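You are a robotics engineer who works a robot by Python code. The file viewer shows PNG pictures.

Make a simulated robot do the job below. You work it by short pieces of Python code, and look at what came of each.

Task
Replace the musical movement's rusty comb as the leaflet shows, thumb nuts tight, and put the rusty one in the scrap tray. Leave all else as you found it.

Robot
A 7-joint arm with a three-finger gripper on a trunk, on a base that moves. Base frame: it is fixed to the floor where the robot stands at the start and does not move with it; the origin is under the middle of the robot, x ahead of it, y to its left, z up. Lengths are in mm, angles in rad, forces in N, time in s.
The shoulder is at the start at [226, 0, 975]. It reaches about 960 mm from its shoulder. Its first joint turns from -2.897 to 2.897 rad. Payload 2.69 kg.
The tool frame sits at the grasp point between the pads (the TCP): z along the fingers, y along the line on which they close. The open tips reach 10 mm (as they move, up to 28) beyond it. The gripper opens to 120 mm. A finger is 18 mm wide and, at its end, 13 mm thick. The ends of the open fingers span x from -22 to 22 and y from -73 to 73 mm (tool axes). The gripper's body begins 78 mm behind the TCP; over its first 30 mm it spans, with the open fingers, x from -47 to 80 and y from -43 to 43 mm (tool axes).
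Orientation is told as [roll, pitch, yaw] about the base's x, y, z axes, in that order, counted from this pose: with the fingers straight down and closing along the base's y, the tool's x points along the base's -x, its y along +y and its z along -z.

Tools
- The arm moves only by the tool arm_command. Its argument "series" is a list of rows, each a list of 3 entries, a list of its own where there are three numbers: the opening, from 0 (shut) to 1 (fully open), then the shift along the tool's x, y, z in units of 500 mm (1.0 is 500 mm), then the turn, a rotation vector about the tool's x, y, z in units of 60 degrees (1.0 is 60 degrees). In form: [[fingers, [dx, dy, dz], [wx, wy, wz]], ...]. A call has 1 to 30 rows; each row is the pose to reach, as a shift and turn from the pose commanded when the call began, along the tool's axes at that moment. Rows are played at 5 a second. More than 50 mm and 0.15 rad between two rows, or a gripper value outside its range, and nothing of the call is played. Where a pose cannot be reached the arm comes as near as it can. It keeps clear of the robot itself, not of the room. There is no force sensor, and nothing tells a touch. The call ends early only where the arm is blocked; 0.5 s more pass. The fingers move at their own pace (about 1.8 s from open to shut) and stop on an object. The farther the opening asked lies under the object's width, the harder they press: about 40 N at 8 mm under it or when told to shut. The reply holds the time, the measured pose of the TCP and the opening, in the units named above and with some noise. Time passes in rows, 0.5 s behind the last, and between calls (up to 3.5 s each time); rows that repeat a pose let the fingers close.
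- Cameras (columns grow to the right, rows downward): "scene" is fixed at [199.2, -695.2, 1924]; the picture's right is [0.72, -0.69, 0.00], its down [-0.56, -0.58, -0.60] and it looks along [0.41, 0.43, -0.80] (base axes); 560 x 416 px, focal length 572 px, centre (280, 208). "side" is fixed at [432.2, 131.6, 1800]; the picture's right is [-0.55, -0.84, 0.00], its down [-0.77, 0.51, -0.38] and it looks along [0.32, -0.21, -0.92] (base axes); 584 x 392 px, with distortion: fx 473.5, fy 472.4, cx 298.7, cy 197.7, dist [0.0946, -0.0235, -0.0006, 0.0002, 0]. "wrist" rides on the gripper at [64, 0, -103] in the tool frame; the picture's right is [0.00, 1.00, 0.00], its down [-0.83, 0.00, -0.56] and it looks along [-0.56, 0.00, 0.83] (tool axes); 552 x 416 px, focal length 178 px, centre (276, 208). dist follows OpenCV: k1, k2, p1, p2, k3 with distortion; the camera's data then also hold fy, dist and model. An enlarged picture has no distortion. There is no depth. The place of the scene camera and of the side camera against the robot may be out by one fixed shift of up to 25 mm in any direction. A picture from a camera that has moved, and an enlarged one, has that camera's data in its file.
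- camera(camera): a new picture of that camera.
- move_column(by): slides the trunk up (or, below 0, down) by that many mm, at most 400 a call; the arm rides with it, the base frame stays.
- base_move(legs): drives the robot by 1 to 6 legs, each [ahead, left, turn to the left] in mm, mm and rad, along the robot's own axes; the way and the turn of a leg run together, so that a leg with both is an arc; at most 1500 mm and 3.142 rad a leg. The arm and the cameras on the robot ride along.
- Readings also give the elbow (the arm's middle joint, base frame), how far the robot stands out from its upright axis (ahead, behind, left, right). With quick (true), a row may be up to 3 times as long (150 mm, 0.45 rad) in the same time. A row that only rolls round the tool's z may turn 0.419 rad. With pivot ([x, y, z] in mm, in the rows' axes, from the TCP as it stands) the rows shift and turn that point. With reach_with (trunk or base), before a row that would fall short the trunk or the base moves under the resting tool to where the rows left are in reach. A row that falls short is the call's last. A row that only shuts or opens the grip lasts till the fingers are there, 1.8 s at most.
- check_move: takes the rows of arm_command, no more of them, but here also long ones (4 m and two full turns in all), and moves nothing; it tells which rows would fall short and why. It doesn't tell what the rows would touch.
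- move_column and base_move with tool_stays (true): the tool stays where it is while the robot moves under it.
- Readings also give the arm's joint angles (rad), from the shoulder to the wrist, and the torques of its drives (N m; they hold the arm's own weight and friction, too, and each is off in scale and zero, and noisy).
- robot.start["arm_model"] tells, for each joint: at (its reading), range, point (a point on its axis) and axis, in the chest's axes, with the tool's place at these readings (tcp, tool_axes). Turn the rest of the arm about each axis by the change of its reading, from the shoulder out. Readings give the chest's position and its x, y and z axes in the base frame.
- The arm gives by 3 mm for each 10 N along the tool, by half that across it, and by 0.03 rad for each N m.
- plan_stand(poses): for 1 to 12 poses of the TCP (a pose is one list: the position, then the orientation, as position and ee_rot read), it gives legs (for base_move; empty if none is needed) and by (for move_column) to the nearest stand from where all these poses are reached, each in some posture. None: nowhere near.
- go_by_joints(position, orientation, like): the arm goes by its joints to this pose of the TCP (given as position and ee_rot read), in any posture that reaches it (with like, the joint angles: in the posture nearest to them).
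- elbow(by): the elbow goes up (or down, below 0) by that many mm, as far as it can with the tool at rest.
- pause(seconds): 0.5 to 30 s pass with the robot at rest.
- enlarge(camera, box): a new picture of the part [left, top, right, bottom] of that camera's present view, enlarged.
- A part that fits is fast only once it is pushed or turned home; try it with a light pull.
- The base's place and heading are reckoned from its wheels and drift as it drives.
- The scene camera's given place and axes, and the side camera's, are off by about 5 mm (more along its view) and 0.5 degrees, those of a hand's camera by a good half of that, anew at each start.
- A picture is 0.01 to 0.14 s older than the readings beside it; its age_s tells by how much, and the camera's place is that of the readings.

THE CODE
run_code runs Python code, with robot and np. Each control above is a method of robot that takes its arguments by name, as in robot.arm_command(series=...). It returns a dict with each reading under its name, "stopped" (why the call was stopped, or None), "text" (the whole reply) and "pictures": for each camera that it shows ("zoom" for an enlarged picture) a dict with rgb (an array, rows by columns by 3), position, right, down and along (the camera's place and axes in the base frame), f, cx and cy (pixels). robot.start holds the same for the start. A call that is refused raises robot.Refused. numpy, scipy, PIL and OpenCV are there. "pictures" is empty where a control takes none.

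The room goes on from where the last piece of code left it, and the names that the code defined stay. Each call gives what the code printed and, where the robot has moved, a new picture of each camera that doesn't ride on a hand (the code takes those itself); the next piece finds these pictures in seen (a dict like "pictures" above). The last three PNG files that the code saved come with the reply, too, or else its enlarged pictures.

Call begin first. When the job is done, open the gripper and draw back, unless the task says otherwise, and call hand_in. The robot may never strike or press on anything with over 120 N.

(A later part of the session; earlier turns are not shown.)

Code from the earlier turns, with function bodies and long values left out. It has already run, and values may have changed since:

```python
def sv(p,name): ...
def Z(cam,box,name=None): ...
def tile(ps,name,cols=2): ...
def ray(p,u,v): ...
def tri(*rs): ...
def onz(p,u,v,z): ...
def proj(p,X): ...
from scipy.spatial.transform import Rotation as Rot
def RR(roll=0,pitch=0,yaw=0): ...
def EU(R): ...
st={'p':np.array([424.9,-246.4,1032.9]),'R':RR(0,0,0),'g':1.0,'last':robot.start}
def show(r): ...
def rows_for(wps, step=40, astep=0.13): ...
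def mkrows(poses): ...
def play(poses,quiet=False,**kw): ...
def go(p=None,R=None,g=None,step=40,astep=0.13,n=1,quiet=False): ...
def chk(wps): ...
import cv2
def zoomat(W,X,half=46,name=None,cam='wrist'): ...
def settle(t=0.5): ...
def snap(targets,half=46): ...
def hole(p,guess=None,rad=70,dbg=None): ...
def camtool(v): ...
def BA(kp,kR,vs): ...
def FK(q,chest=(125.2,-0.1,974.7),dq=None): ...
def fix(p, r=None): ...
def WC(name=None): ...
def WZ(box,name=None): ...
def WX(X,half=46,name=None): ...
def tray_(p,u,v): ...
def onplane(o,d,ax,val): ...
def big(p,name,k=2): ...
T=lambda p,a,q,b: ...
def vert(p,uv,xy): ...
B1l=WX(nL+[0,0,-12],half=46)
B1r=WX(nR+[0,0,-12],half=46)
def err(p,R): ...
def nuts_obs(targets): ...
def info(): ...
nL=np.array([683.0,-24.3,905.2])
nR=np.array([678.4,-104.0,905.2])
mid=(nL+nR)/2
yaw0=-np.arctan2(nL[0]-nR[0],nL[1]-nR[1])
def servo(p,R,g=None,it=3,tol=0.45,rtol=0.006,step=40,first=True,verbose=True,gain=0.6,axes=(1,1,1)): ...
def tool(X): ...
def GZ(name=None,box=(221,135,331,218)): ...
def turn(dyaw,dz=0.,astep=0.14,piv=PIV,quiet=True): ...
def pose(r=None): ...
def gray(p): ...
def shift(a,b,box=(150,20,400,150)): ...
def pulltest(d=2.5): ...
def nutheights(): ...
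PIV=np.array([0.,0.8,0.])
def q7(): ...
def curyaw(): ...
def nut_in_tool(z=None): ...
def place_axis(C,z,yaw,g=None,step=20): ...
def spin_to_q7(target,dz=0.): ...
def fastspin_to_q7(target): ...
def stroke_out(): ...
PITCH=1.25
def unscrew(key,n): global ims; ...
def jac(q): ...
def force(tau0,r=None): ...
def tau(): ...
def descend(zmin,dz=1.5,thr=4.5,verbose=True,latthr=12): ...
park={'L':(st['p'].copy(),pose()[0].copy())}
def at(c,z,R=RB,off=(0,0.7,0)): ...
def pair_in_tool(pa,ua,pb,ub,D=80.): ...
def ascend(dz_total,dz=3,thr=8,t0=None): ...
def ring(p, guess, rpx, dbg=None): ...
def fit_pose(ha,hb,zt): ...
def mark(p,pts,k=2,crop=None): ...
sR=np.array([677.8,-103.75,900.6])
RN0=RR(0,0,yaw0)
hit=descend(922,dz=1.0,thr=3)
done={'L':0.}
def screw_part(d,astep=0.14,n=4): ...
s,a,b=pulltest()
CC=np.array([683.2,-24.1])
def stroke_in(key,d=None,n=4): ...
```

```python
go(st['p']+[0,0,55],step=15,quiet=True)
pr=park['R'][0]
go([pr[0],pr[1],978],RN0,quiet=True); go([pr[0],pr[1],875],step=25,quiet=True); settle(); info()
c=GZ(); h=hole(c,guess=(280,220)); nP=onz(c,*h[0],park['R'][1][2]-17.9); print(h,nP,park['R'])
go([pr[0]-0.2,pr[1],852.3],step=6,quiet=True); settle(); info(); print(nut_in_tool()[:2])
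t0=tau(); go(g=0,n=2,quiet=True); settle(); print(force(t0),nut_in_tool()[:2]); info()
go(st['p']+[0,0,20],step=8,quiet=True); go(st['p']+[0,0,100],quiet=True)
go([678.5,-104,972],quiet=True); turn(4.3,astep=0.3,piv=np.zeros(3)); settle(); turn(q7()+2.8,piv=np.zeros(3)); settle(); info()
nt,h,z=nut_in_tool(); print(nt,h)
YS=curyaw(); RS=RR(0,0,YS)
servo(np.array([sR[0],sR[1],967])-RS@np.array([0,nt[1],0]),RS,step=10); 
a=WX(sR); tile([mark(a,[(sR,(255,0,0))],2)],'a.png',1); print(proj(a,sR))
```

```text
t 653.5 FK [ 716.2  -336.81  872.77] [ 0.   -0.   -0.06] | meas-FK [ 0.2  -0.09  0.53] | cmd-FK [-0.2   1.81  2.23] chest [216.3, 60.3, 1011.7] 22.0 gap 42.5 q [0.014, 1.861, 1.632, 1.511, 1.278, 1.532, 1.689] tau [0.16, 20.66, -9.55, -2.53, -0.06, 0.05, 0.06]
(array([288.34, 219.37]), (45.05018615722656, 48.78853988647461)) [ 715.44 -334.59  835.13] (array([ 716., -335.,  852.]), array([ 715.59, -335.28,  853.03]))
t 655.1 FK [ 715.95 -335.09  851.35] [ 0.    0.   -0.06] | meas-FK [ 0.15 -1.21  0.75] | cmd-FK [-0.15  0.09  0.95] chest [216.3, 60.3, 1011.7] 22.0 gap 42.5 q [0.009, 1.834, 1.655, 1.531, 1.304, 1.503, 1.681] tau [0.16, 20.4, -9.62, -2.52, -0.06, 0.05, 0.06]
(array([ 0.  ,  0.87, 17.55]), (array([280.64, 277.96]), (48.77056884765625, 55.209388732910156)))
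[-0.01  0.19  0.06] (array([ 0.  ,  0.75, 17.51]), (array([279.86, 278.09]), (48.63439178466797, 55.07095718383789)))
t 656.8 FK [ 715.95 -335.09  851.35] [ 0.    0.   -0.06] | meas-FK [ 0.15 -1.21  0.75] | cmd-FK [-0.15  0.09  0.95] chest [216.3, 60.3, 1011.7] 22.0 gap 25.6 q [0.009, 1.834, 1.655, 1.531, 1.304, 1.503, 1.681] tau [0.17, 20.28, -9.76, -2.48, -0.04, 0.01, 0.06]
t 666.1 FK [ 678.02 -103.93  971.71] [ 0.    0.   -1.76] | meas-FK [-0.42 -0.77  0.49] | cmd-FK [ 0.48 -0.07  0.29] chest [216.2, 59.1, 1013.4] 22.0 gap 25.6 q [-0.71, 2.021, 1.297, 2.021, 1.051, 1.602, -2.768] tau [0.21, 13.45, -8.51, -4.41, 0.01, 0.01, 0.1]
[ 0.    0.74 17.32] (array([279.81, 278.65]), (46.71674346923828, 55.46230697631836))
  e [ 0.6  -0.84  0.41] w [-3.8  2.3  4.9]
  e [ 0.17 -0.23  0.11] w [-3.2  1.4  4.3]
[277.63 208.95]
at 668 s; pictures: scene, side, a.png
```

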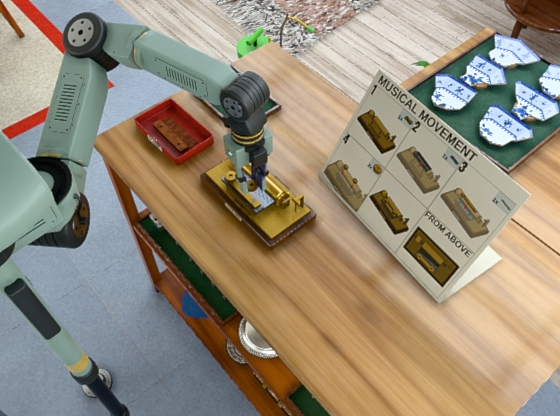

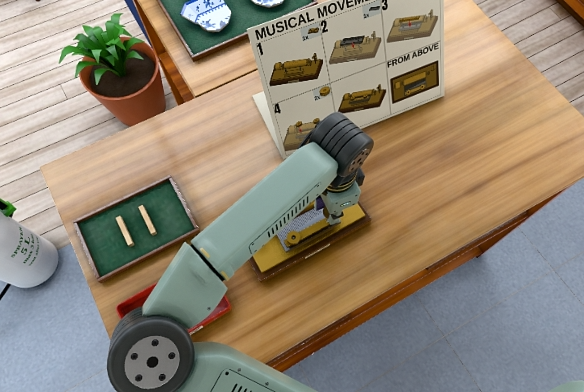

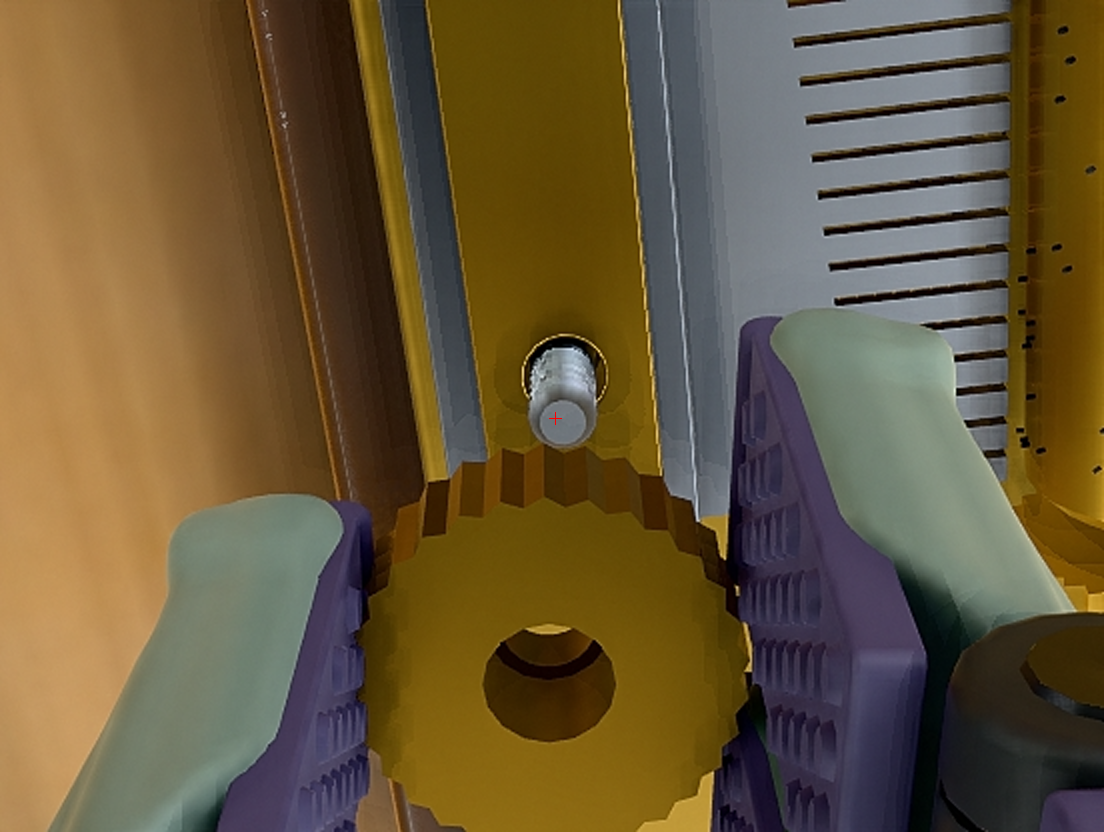

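```python
s_est=onz(a,281.2,211.5,900.6); tgt=s_est+RS@np.array([1.1,0,0]); print(s_est,tgt)
servo(np.array([tgt[0],tgt[1],937])-RS@np.array([0,nt[1],0]),RS,step=8,it=4,tol=0.4); info()
hit=descend(922,dz=1.0,thr=3.5); print(hit); a=GZ('a.png'); print(nut_in_tool(a)[:2])
```

```text
[ 678.33 -104.31  900.6 ] [ 678.52 -103.22  900.6 ]
  e [1.02 0.09 0.91] w [-1.8  0.2  4.8]
  e [ 0.53 -0.29 -0.22] w [-1.6  1.7 -4.3]
  e [-0.32  0.73  0.02] w [-2.   2.7 -3.7]
  e [-0.27 -0.82  0.27] w [ 1.  -2.2  3.1]
  e [-0.24 -0.05  0.13] w [ 2.3 -1.1  2. ]
t 674.0 FK [ 678.04 -103.05  936.87] [-0.   -0.   -1.75] | meas-FK [ 0.56 -1.45  0.33] | cmd-FK [ 0.34 -0.22  0.72] chest [216.2, 59.1, 1013.1] 22.0 gap 25.6 q [-0.709, 1.977, 1.354, 2.07, 1.112, 1.553, -2.791] tau [0.17, 13.71, -8.67, -3.99, 0.0, -0.01, 0.07]
 cmd z 936.6 z 935.4 lag -0.5 xy [ 677.88 -102.43] F [ 0.  -0.1 -0.2]
 cmd z 935.6 z 934.6 lag -0.3 xy [ 677.86 -102.84] F [-0.  -0.1 -0.3]
 cmd z 934.6 z 933.6 lag -0.3 xy [ 678.33 -102.73] F [ 0.1 -0.1 -0.4]
 cmd z 933.6 z 932.5 lag -0.3 xy [ 677.91 -103.42] F [ 0.1 -0.2 -0.3]
 cmd z 932.6 z 932.1 lag 0.2 xy [ 677.97 -102.52] F [ 0.9 -0.8  1.2]
 cmd z 931.6 z 932.2 lag 1.3 xy [ 677.82 -103.42] F [ 2.2 -2.   2.7]
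 cmd z 930.6 z 929.4 lag -0.4 xy [ 677.76 -103.14] F [ 0.9 -1.2 -0.6]
 cmd z 929.6 z 929.6 lag 0.8 xy [ 677.94 -103.19] F [ 1.  -3.3 -0.1]
 cmd z 928.6 z 928.5 lag 0.7 xy [ 678.37 -103.14] F [ 0.9 -3.8 -0.2]
 cmd z 927.6 z 926.8 lag -0.1 xy [ 677.75 -103.61] F [ 1.2 -5.1 -0.6]
 cmd z 926.6 z 926.8 lag 0.9 xy [ 677.75 -103.61] F [ 1.1 -4.6  0.2]
 cmd z 925.6 z 927.0 lag 2.1 xy [ 678.43 -103.63] F [ 1.2 -4.4  2.3]
 cmd z 924.6 z 926.8 lag 2.9 xy [ 678.44 -103.43] F [ 1.2 -4.1  4.6]
True
(array([ 0.  ,  0.72, 17.44]), (array([279.66, 278.29]), (49.31793975830078, 55.04813766479492)))
at 687 s; pictures: scene, side, a.png
```

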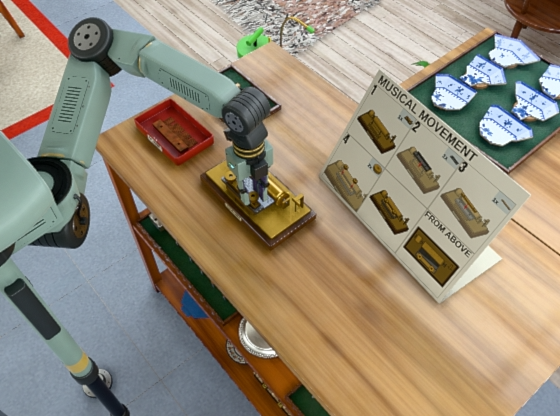

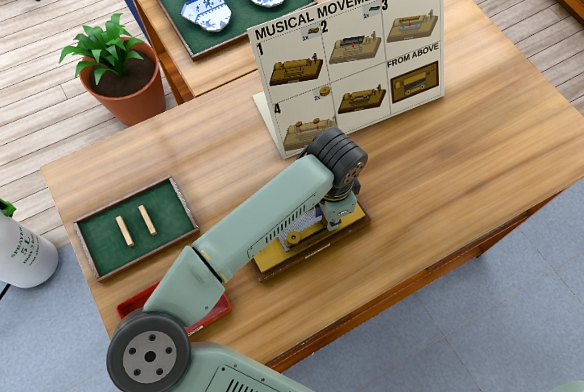

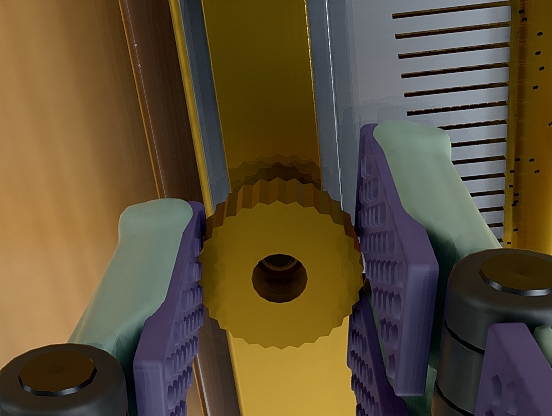

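```python
go(st['p']+[0.1,-1.0,0],quiet=True); CC=(st['p']+st['R']@PIV)[:2]; print(CC)
done['R']=0; screw_part(5.55); done['R']+=5.55
go(st['p']+[0,0,2.4],quiet=True); settle(); s,a,b=pulltest(); print(nut_in_tool(b)[0]); tile([a,b],'a.png')
```

```text
[ 679.26 -104.41]
  q7 -1.49 z 927.3 cmdz 924.3 yawlag 0.005 tau7 0.09 gap 25.6 [-0.77, 13.35, -6.25, -1.84, 0.01, 1.1]
  q7 -0.09 z 926.4 cmdz 924.0 yawlag -0.004 tau7 0.06 gap 25.6 [-1.15, 13.93, -6.61, -3.65, 1.53, 0.42]
  q7 1.29 z 925.8 cmdz 923.8 yawlag 0.002 tau7 0.10 gap 25.6 [-0.07, 13.57, -6.62, -3.27, 0.94, -0.04]
  q7 2.66 z 925.2 cmdz 923.5 yawlag 0.003 tau7 0.10 gap 25.6 [0.54, 13.27, -7.05, -2.06, 0.42, -0.35]
pull 2.5 dz 0.63 bg shift [-0.12 -0.14  0.99] tau [0.17, 16.11, -10.85, -3.33, 0.19, -0.07, 0.07]
[ 0.    0.72 17.37]
at 698 s; pictures: scene, side, a.png
```

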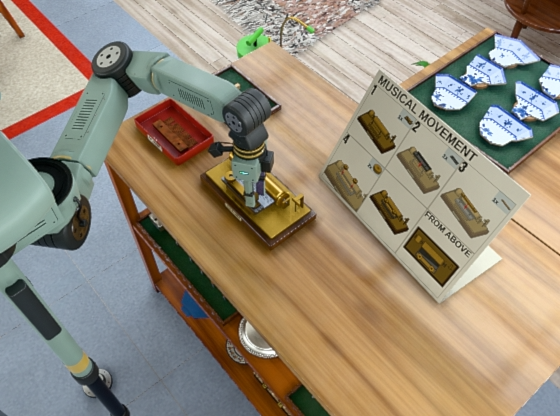

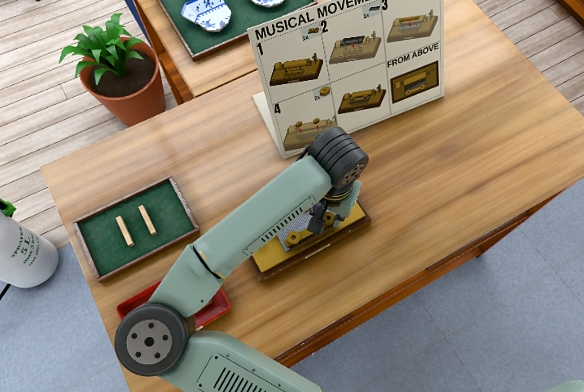

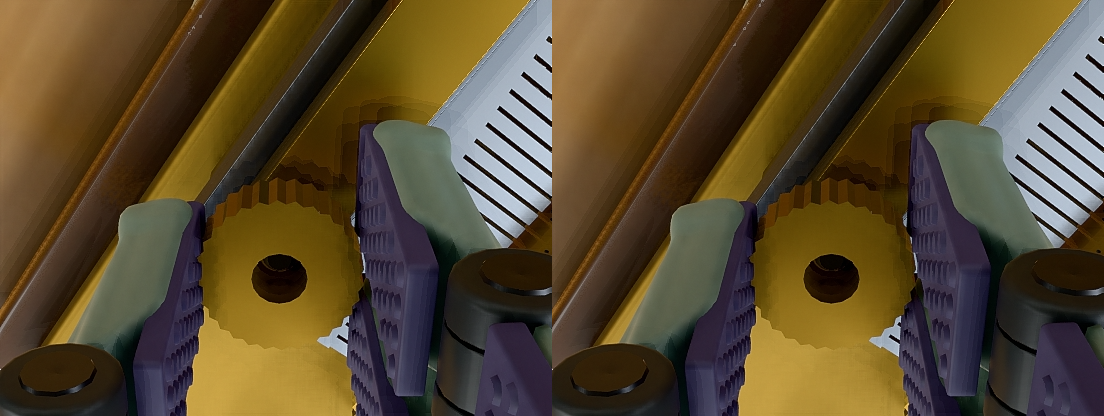

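```python
go(st['p']-[0,0,2.7],quiet=True); go(g=42/120,n=2,quiet=True); CC=np.array([678.9,-104.3])
for k in range(3):
    if stroke_in('R'): break
GZ('a.png'); Smid=Z('side',[225,155,385,285]); Cmid=Z('scene',[195,140,325,255])
```

```text
nut in tool [ 0.    0.76 15.66] top 909.6
  done 6.92 q7 -1.41 z 925.0 cmdz 925.4 yawlag -0.003 tau7 0.09 gap 25.1 [-0.79, 14.5, -8.83, -1.91, -0.44, 0.57]
  done 8.29 q7 -0.04 z 925.1 cmdz 925.1 yawlag -0.004 tau7 0.07 gap 25.1 [-0.51, 15.49, -8.74, -3.3, 0.77, 0.47]
  done 9.67 q7 1.33 z 923.8 cmdz 924.9 yawlag -0.003 tau7 0.09 gap 25.1 [-0.18, 15.65, -8.99, -4.14, 1.02, 0.04]
  done 11.04 q7 2.68 z 924.1 cmdz 924.6 yawlag 0.000 tau7 0.12 gap 25.1 [0.4, 14.64, -9.0, -2.5, 0.19, 0.09]
nut in tool [ 0.    0.73 16.5 ] top 906.9
  done 12.40 q7 -1.42 z 923.7 cmdz 924.3 yawlag -0.001 tau7 0.08 gap 25.4 [-0.88, 14.99, -9.26, -2.37, -0.25, 1.15]
  done 13.77 q7 -0.05 z 923.1 cmdz 924.1 yawlag 0.001 tau7 0.11 gap 25.4 [-0.38, 14.89, -8.52, -3.34, 0.48, 0.78]
  done 15.14 q7 1.33 z 923.3 cmdz 923.8 yawlag -0.003 tau7 0.12 gap 25.4 [-1.13, 14.68, -8.76, -3.6, 0.53, 0.55]
  done 16.51 q7 2.68 z 923.3 cmdz 923.5 yawlag -0.003 tau7 0.09 gap 25.4 [0.26, 14.72, -8.67, -1.99, -0.47, 0.59]
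nut in tool [ 0.    0.73 14.78] top 908.4
  done 17.88 q7 -1.42 z 923.2 cmdz 923.2 yawlag 0.000 tau7 0.12 gap 25.2 [0.2, 14.34, -8.59, -1.7, -0.69, 0.67]
  done 19.25 q7 -0.06 z 923.2 cmdz 923.0 yawlag -0.002 tau7 0.11 gap 25.2 [-1.15, 15.14, -8.53, -3.43, 0.69, 1.05]
  done 20.61 q7 1.31 z 922.7 cmdz 922.7 yawlag 0.001 tau7 0.12 gap 25.2 [-0.16, 14.82, -8.74, -4.09, 0.91, 0.07]
  done 21.98 q7 2.67 z 922.1 cmdz 922.4 yawlag -0.004 tau7 0.07 gap 25.2 [0.79, 14.99, -9.61, -3.47, 0.73, -0.49]
at 746 s; pictures: scene, side, a.png
```

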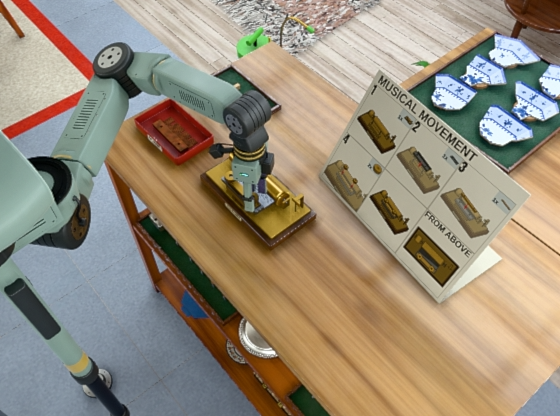

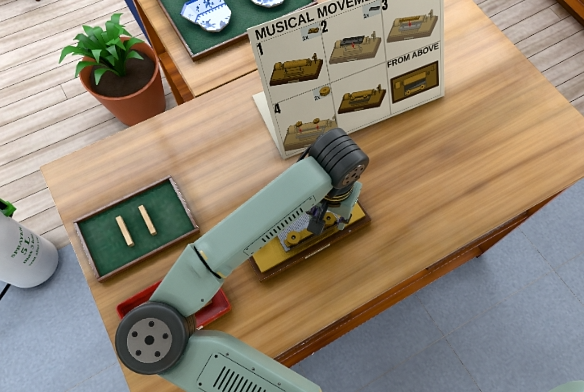

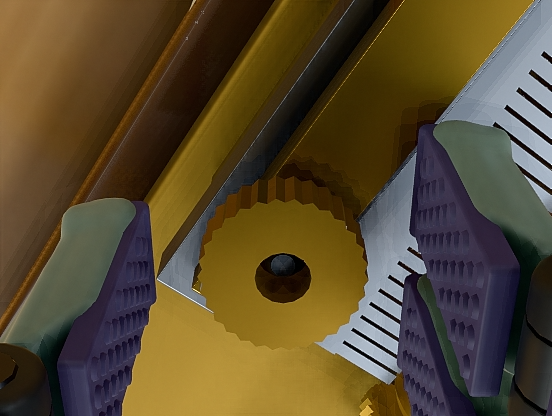

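```python
def tighten(key,maxd,step=0.14,lim=0.4,verbose=True):
    ref=GZ(); d=0
    while d<maxd-1e-6:
        r=turn(-step,-PITCH*step/2/np.pi); r2=settle(); d+=step; done[key]+=step
        P,R=pose(); lagy=Rot.from_matrix(R@st['R'].T).as_rotvec()[2]; t7=(r['joint torques'][6]+r2['joint torques'][6])/2
        print('  done %.2f q7 %.2f z %.1f lag %.3f tau7 %.2f %.2f gap %.1f'%(done[key],q7(),P[2],lagy,r['joint torques'][6],r2['joint torques'][6],r2['finger_gap']))
        if r['stopped'] or t7>lim or q7()>2.75: break
    return ref,GZ()
fastspin_to_q7(-2.8); go(g=0,n=2,quiet=True); print(nut_in_tool()[0])
a,b=tighten('R',5.5,lim=0.25); tile([a,b],'a.png')
```

```text
[ 0.    0.75 15.86]
  done 22.12 q7 -2.59 z 921.1 lag 0.001 tau7 0.09 0.07 gap 25.3
  done 22.26 q7 -2.46 z 921.2 lag 0.001 tau7 0.09 0.11 gap 25.3
  done 22.40 q7 -2.32 z 920.9 lag -0.002 tau7 0.08 0.08 gap 25.3
  done 22.54 q7 -2.19 z 921.1 lag -0.002 tau7 0.09 0.09 gap 25.3
  done 22.68 q7 -2.06 z 921.4 lag 0.004 tau7 0.09 0.07 gap 25.3
  done 22.82 q7 -1.93 z 921.5 lag 0.000 tau7 0.09 0.06 gap 25.3
  done 22.96 q7 -1.79 z 921.4 lag -0.003 tau7 0.06 0.11 gap 25.3
  done 23.10 q7 -1.66 z 921.3 lag 0.001 tau7 0.10 0.10 gap 25.3
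  done 23.24 q7 -1.52 z 921.2 lag -0.001 tau7 0.10 0.06 gap 25.3
  done 23.38 q7 -1.39 z 921.5 lag -0.003 tau7 0.14 0.10 gap 25.3
  done 23.52 q7 -1.25 z 921.4 lag 0.001 tau7 0.09 0.08 gap 25.3
  done 23.66 q7 -1.11 z 921.2 lag -0.001 tau7 0.14 0.05 gap 25.3
  done 23.80 q7 -0.96 z 921.3 lag -0.004 tau7 0.07 0.12 gap 25.3
  done 23.94 q7 -0.83 z 921.2 lag -0.000 tau7 0.10 0.10 gap 25.3
  done 24.08 q7 -0.69 z 921.2 lag -0.001 tau7 0.09 0.09 gap 25.3
  done 24.22 q7 -0.55 z 921.4 lag -0.003 tau7 0.09 0.10 gap 25.3
  done 24.36 q7 -0.41 z 921.0 lag -0.002 tau7 0.06 0.11 gap 25.3
  done 24.50 q7 -0.27 z 920.8 lag -0.005 tau7 0.10 0.10 gap 25.3
  done 24.64 q7 -0.13 z 921.0 lag -0.001 tau7 0.14 0.13 gap 25.3
  done 24.78 q7 0.01 z 921.6 lag 0.000 tau7 0.16 0.13 gap 25.3
  done 24.92 q7 0.14 z 921.5 lag 0.001 tau7 0.18 0.15 gap 25.3
  done 25.06 q7 0.30 z 921.6 lag -0.003 tau7 0.17 0.16 gap 25.3
  done 25.20 q7 0.43 z 921.7 lag 0.001 tau7 0.22 0.16 gap 25.3
  done 25.34 q7 0.57 z 921.7 lag -0.003 tau7 0.20 0.20 gap 25.3
  done 25.48 q7 0.71 z 921.4 lag 0.003 tau7 0.25 0.19 gap 25.3
  done 25.62 q7 0.84 z 921.2 lag 0.003 tau7 0.23 0.19 gap 25.3
  done 25.76 q7 0.99 z 921.1 lag 0.003 tau7 0.28 0.19 gap 25.3
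  done 25.90 q7 1.12 z 921.4 lag 0.002 tau7 0.30 0.19 gap 25.3
  done 26.04 q7 1.26 z 921.5 lag 0.007 tau7 0.30 0.22 gap 25.3
at 781 s; pictures: scene, side, a.png
```

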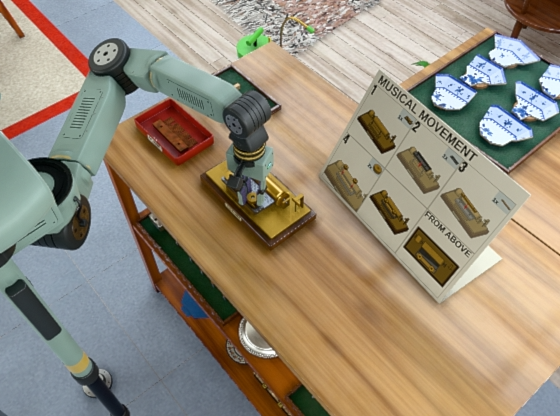

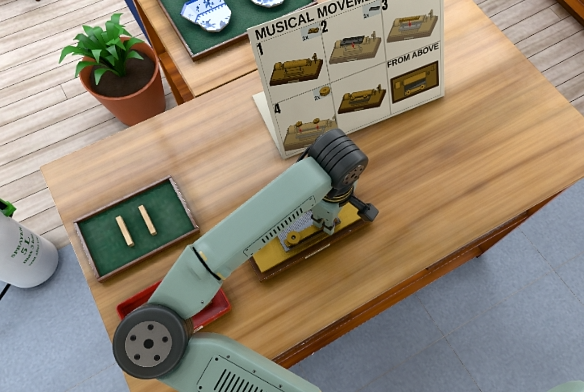

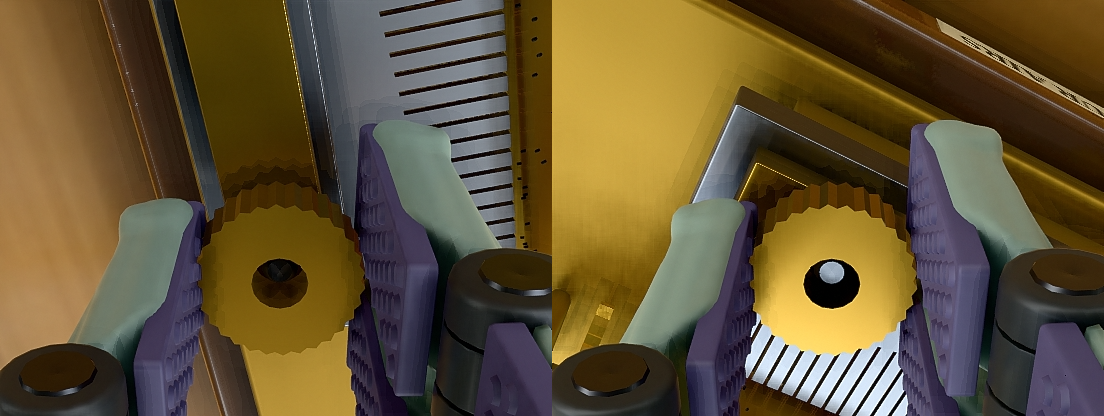

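```python
a,b=tighten('R',1.3,step=0.12,lim=0.42); tile([a,b],'a.png')
```

```text
done 26.16 q7 1.38 z 921.2 lag 0.003 tau7 0.31 0.22 gap 25.3
  done 26.28 q7 1.51 z 921.7 lag 0.002 tau7 0.33 0.22 gap 25.3
  done 26.40 q7 1.62 z 921.7 lag 0.001 tau7 0.33 0.22 gap 25.3
  done 26.52 q7 1.75 z 922.0 lag 0.003 tau7 0.36 0.25 gap 25.3
  done 26.64 q7 1.86 z 921.9 lag 0.004 tau7 0.37 0.23 gap 25.3
  done 26.76 q7 1.99 z 921.6 lag 0.002 tau7 0.20 0.14 gap 25.3
  done 26.88 q7 2.10 z 921.6 lag 0.002 tau7 0.39 0.25 gap 25.3
  done 27.00 q7 2.21 z 921.9 lag 0.006 tau7 0.37 0.24 gap 25.3
  done 27.12 q7 2.35 z 921.6 lag 0.000 tau7 0.45 0.27 gap 25.3
  done 27.24 q7 2.47 z 921.4 lag 0.002 tau7 0.42 0.19 gap 25.3
  done 27.36 q7 2.58 z 921.7 lag 0.006 tau7 0.45 0.27 gap 25.3
at 792 s; pictures: scene, side, a.png
```

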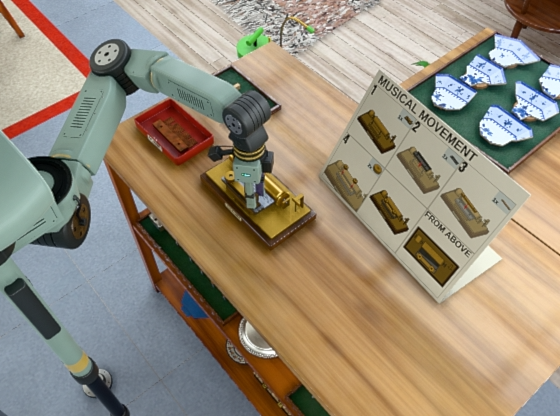

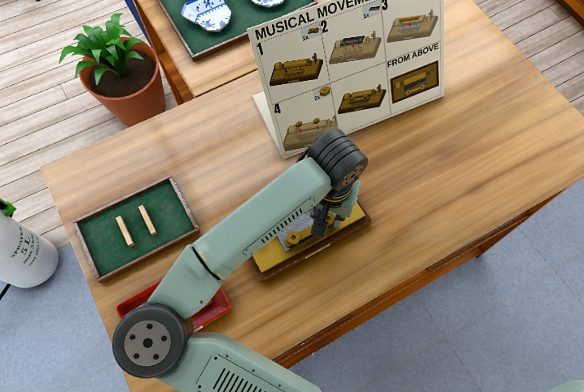

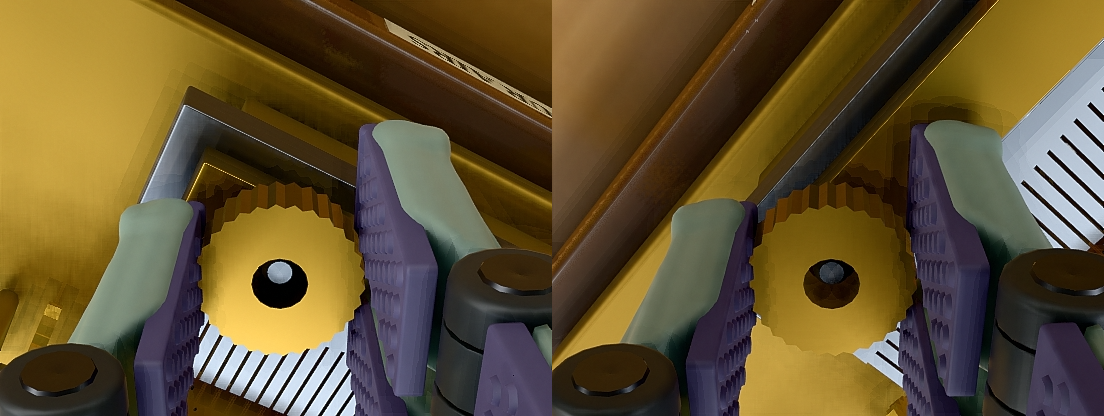

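```python
go(g=42/120,n=2,quiet=True); go(st['p']+[0,0,30],step=15,quiet=True)
CC=np.array([683.3,-24.3]); place_axis(CC,952,curyaw(),step=30); fastspin_to_q7(-2.8); go(st['p']+[0,0,922.3-st['p'][2]],step=10,quiet=True); settle(); info(); print(nut_in_tool()[0])
go(g=0,n=2,quiet=True); print(nut_in_tool()[0])
a,b=tighten('L',5.5,lim=0.36); tile([a,b],'a.png')
```

```text
t 801.0 FK [681.16 -23.78 922.09] [ 0.    0.   -1.66] | meas-FK [-0.16 -2.12  0.71] | cmd-FK [ 1.35 -0.45  0.21] chest [215.0, 60.2, 1011.5] 22.0 gap 41.8 q [-0.942, 1.953, 1.342, 2.157, 1.131, 1.543, -2.73] tau [0.07, 13.59, -8.41, -3.96, 0.01, 0.01, 0.07]
[ 0.    2.71 16.47]
[ 0.    0.77 16.46]
  done 22.09 q7 -2.60 z 922.0 lag 0.001 tau7 0.08 0.08 gap 25.0
  done 22.23 q7 -2.46 z 922.0 lag -0.002 tau7 0.09 0.12 gap 25.0
  done 22.37 q7 -2.33 z 921.9 lag -0.001 tau7 0.12 0.11 gap 25.0
  done 22.51 q7 -2.20 z 921.8 lag 0.001 tau7 0.08 0.10 gap 25.0
  done 22.65 q7 -2.07 z 921.7 lag -0.004 tau7 0.04 0.07 gap 25.0
  done 22.79 q7 -1.94 z 921.9 lag -0.003 tau7 0.09 0.09 gap 25.0
  done 22.93 q7 -1.80 z 921.8 lag -0.002 tau7 0.08 0.09 gap 25.0
  done 23.07 q7 -1.67 z 921.9 lag 0.003 tau7 0.10 0.12 gap 25.0
  done 23.21 q7 -1.53 z 921.7 lag -0.003 tau7 0.10 0.08 gap 25.0
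  done 23.35 q7 -1.39 z 922.9 lag -0.005 tau7 0.13 0.10 gap 25.0
  done 23.49 q7 -1.26 z 922.6 lag 0.000 tau7 0.08 0.13 gap 25.0
  done 23.63 q7 -1.10 z 922.7 lag -0.004 tau7 0.06 0.07 gap 25.0
  done 23.77 q7 -0.98 z 922.6 lag 0.000 tau7 0.08 0.09 gap 25.0
  done 23.91 q7 -0.84 z 922.6 lag -0.005 tau7 0.07 0.12 gap 25.0
  done 24.05 q7 -0.70 z 922.5 lag -0.001 tau7 0.07 0.06 gap 25.0
  done 24.19 q7 -0.56 z 922.5 lag -0.002 tau7 0.13 0.07 gap 25.0
  done 24.33 q7 -0.41 z 922.4 lag -0.005 tau7 0.12 0.07 gap 25.0
  done 24.47 q7 -0.28 z 922.1 lag -0.002 tau7 0.09 0.09 gap 25.0
  done 24.61 q7 -0.14 z 922.4 lag 0.003 tau7 0.10 0.12 gap 25.0
  done 24.75 q7 0.01 z 922.5 lag -0.004 tau7 0.09 0.13 gap 25.0
  done 24.89 q7 0.14 z 922.4 lag -0.002 tau7 0.14 0.12 gap 25.0
  done 25.03 q7 0.29 z 922.2 lag -0.000 tau7 0.14 0.09 gap 25.0
  done 25.17 q7 0.42 z 922.4 lag -0.000 tau7 0.14 0.15 gap 25.0
  done 25.31 q7 0.56 z 922.1 lag -0.000 tau7 0.17 0.16 gap 25.0
  done 25.45 q7 0.70 z 922.0 lag -0.002 tau7 0.17 0.17 gap 25.0
  done 25.59 q7 0.84 z 921.7 lag 0.001 tau7 0.20 0.18 gap 25.0
  done 25.73 q7 0.99 z 921.9 lag -0.001 tau7 0.23 0.18 gap 25.0
  done 25.87 q7 1.12 z 921.8 lag 0.002 tau7 0.23 0.18 gap 25.0
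  done 26.01 q7 1.25 z 921.8 lag 0.001 tau7 0.25 0.17 gap 25.0
  done 26.15 q7 1.40 z 921.9 lag 0.003 tau7 0.26 0.16 gap 25.0
  done 26.29 q7 1.53 z 922.0 lag 0.002 tau7 0.31 0.22 gap 25.0
  done 26.43 q7 1.69 z 922.8 lag 0.005 tau7 0.33 0.21 gap 25.0
  done 26.57 q7 1.82 z 922.5 lag 0.002 tau7 0.30 0.19 gap 25.0
  done 26.71 q7 1.95 z 922.3 lag 0.002 tau7 0.33 0.22 gap 25.0
  done 26.85 q7 2.10 z 921.9 lag -0.002 tau7 0.33 0.20 gap 25.0
  done 26.99 q7 2.23 z 921.9 lag 0.006 tau7 0.37 0.23 gap 25.0
  done 27.13 q7 2.39 z 922.4 lag 0.004 tau7 0.41 0.24 gap 25.0
  done 27.27 q7 2.52 z 922.6 lag 0.005 tau7 0.40 0.25 gap 25.0
  done 27.41 q7 2.65 z 922.4 lag 0.003 tau7 0.40 0.24 gap 25.0
  done 27.55 q7 2.79 z 922.5 lag 0.004 tau7 0.42 0.26 gap 25.0
at 843 s; pictures: scene, side, a.png
```

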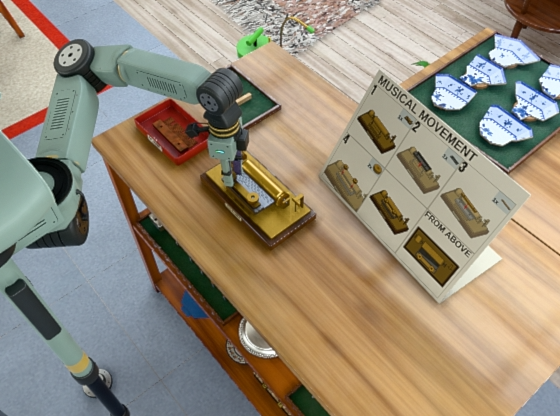

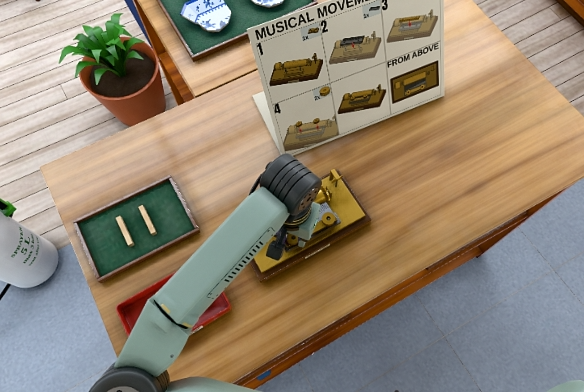

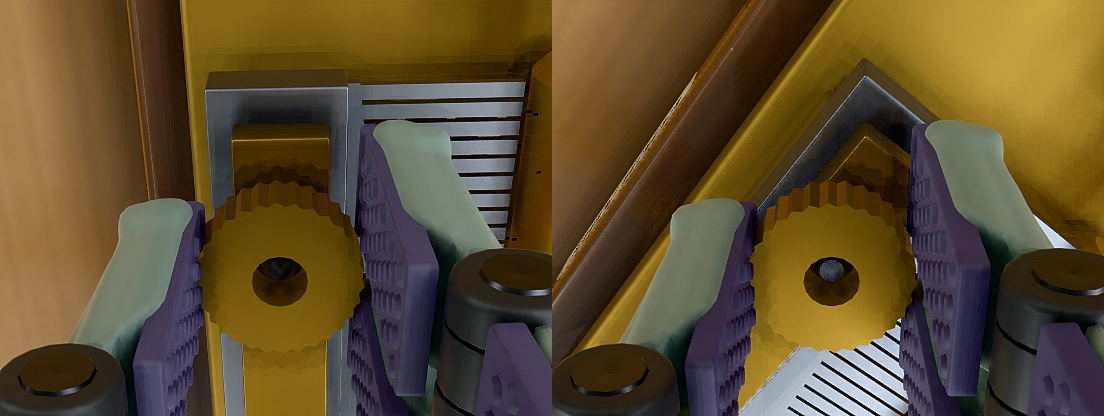

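```python
def recheck(key,C):
    global CC
    CC=np.array(C); place_axis(CC,950,0.8,step=30); place_axis(CC,922.2,0.8,step=10); settle()
    go(g=0,n=2,quiet=True); print(key,nut_in_tool()[0]); a,b=tighten(key,0.2,step=0.1,lim=0.45)
    go(g=42/120,n=2,quiet=True); go(st['p']+[0,0,28],step=14,quiet=True); return b
go(g=42/120,n=2,quiet=True); go(st['p']+[0,0,28],step=14,quiet=True)
b1=recheck('R',[678.9,-104.3]); b2=recheck('L',[683.3,-24.3]); tile([b1,b2],'a.png')
```

```text
R [ 0.    1.17 18.36]
  done 27.46 q7 0.99 z 924.6 lag 0.006 tau7 0.33 0.24 gap 25.2
  done 27.56 q7 1.09 z 924.7 lag -0.001 tau7 0.42 0.26 gap 25.2
L [ 0.    1.3  18.11]
  done 27.65 q7 1.15 z 923.6 lag 0.003 tau7 0.30 0.25 gap 24.9
  done 27.75 q7 1.24 z 923.6 lag -0.000 tau7 0.37 0.26 gap 24.9
at 862 s; pictures: scene, side, a.png
```

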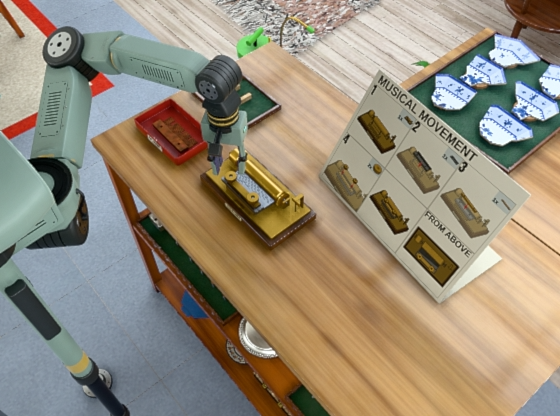

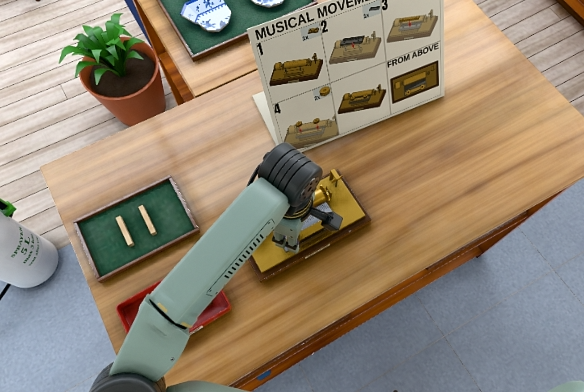

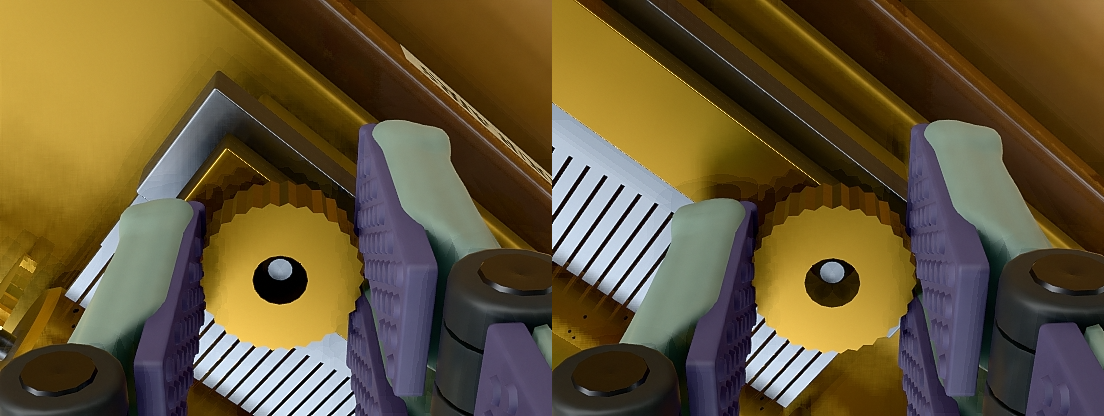

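```python
go(st['p']+[0,0,35],step=20,quiet=True); go([735,-64,985],RR(0,0,yaw0),g=1.0,quiet=True); settle(); top=WX(mid+[25,0,-10],half=100); big(top,'b.png')
go([700,-64,985],RR(),quiet=True)
r=chk([([660,-64,985],RR()),([640,-64,945],RR(0,-0.5,0))])
if 'every row' in r['text']:
    go([660,-64,985],quiet=True); go([640,-64,945],RR(0,-0.5,0),step=20,quiet=True); settle()
    l=WX(nL-[0,0,12]); rr=WX(nR-[0,0,12]); tile([rr,l,B1r,B1l],'a.png')
    go([660,-64,1000],RR(),step=20,quiet=True)
```

```text
every row is in reach
at 869 s; pictures: scene, side, b.png, a.png
```

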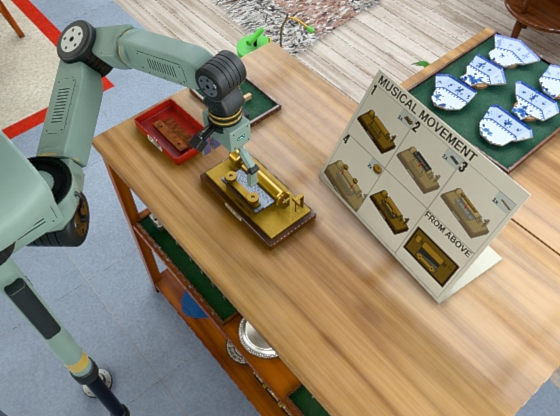

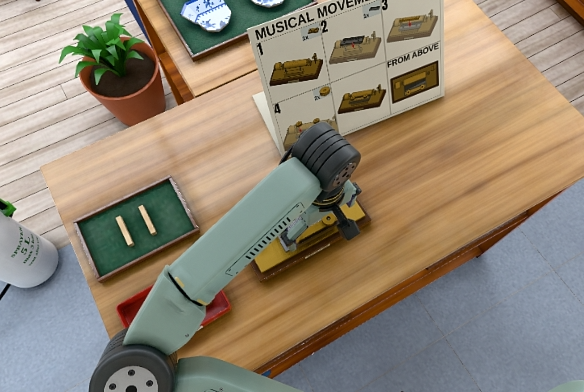

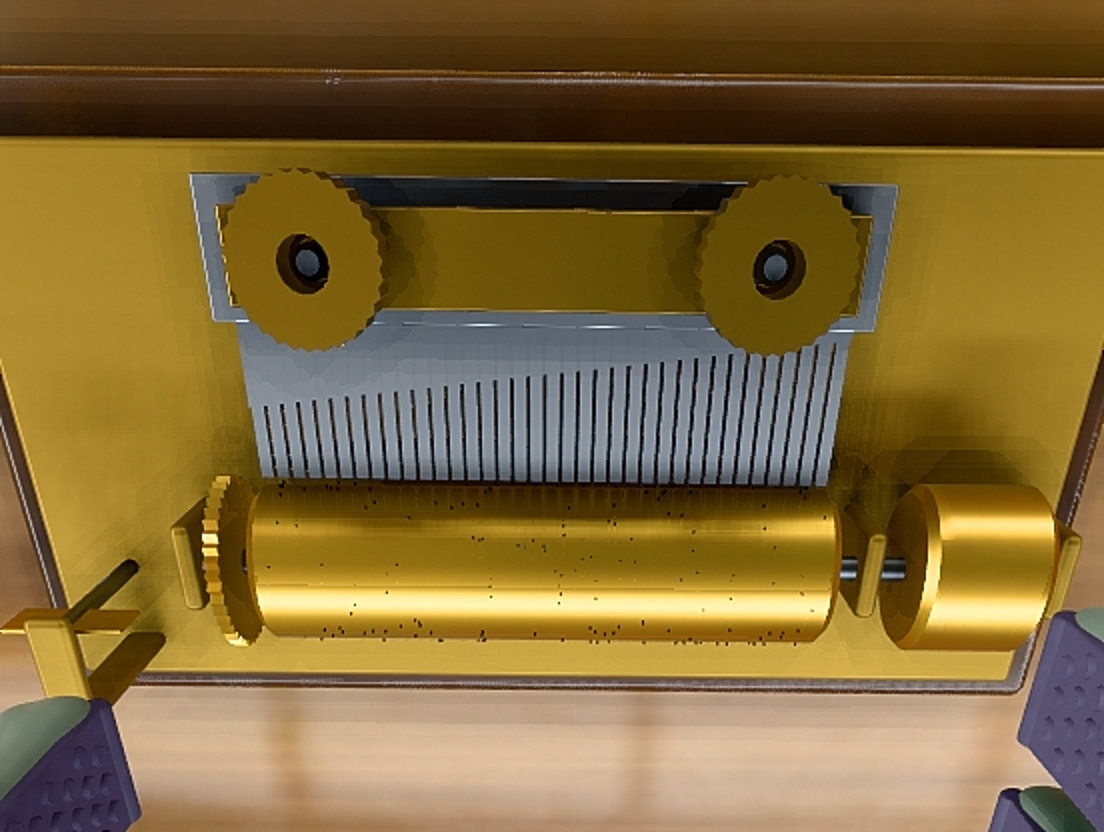

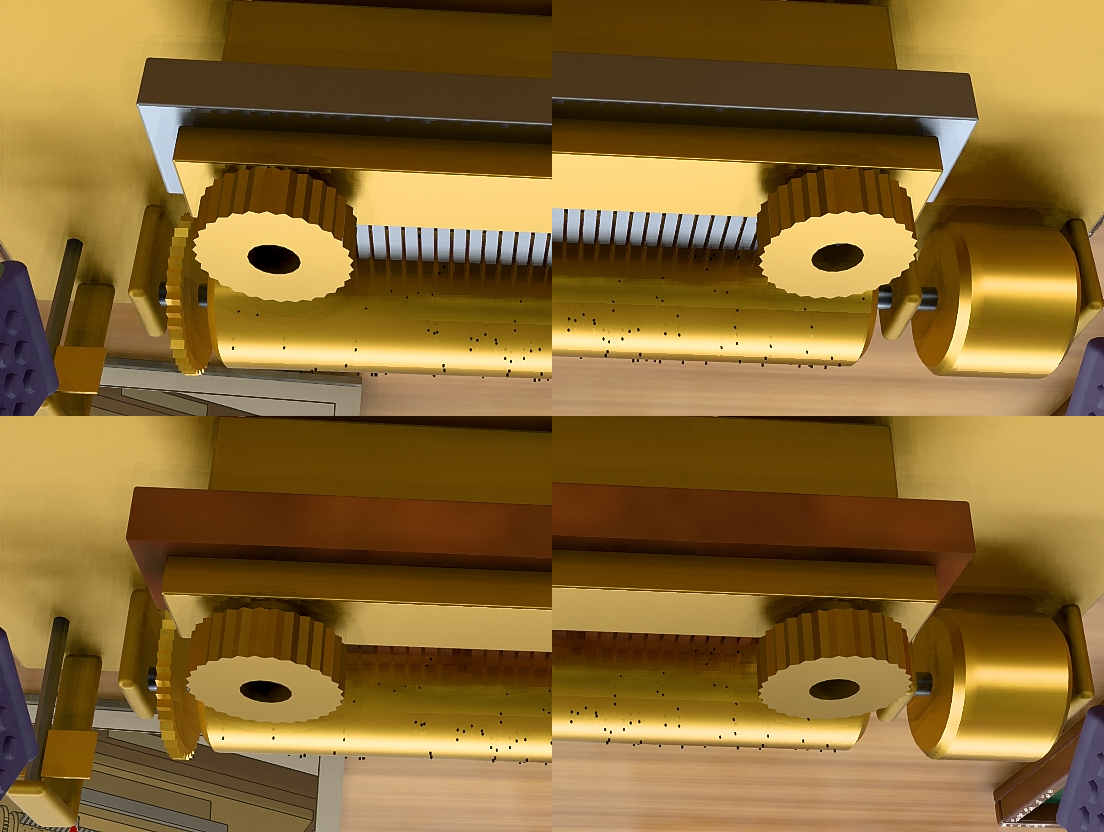

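```python
go([660,-64,1060],quiet=True); go([560,-230,1070],step=30,quiet=True); settle()
r=robot.base_move(legs=[[-90,-60,0]]); print(r['position'],r['finger_gap'],r['stopped'])
e1=Z('side',[225,155,385,285]); e2=Z('side',[60,165,240,370]); 
s_now=robot.camera(camera='side')['pictures']['side']; c_now=robot.camera(camera='scene')['pictures']['scene']
def diff(a,b): return np.clip(np.abs(cv2.GaussianBlur(a['rgb'].astype(np.float32),(0,0),1)-cv2.GaussianBlur(b['rgb'].astype(np.float32),(0,0),1))*3,0,255).astype(np.uint8)
tile([e1,e2,diff(s_now,robot.start['pictures']['side']),diff(c_now,robot.start['pictures']['scene'])],'a.png')
```

```text
[463.4, -295.6, 1071.7] 120.0 None
at 873 s; pictures: scene, side, a.png
```

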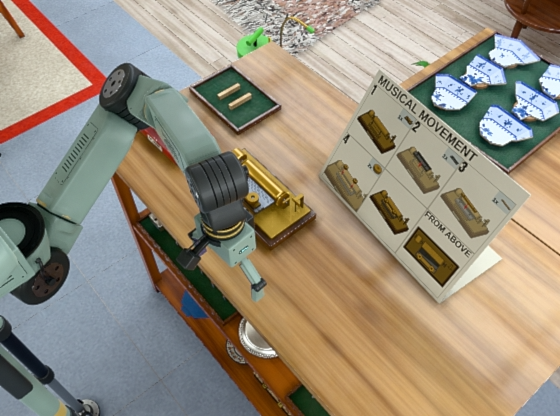

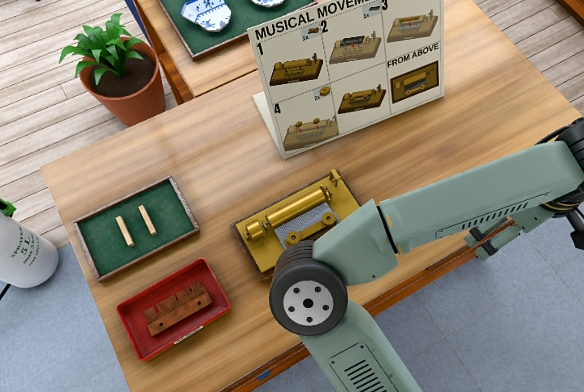

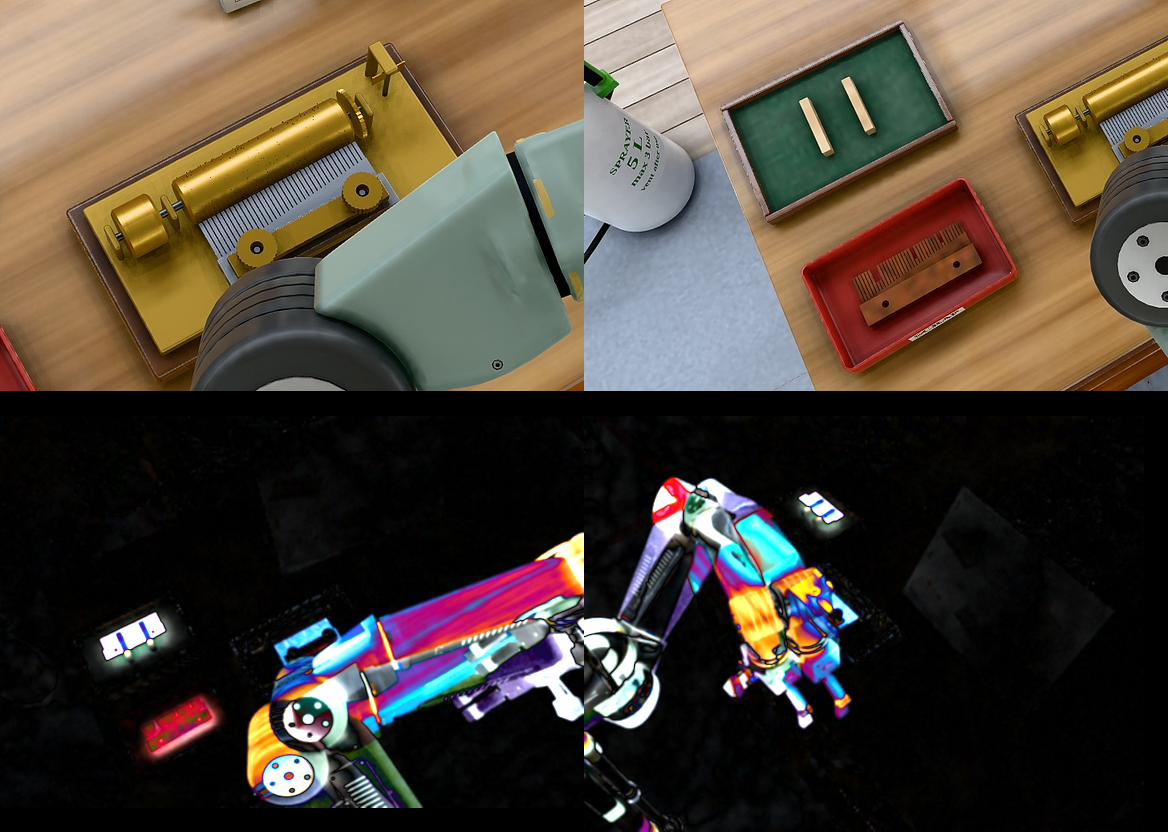

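Request:
hand_in()

```text
Handed in.
```

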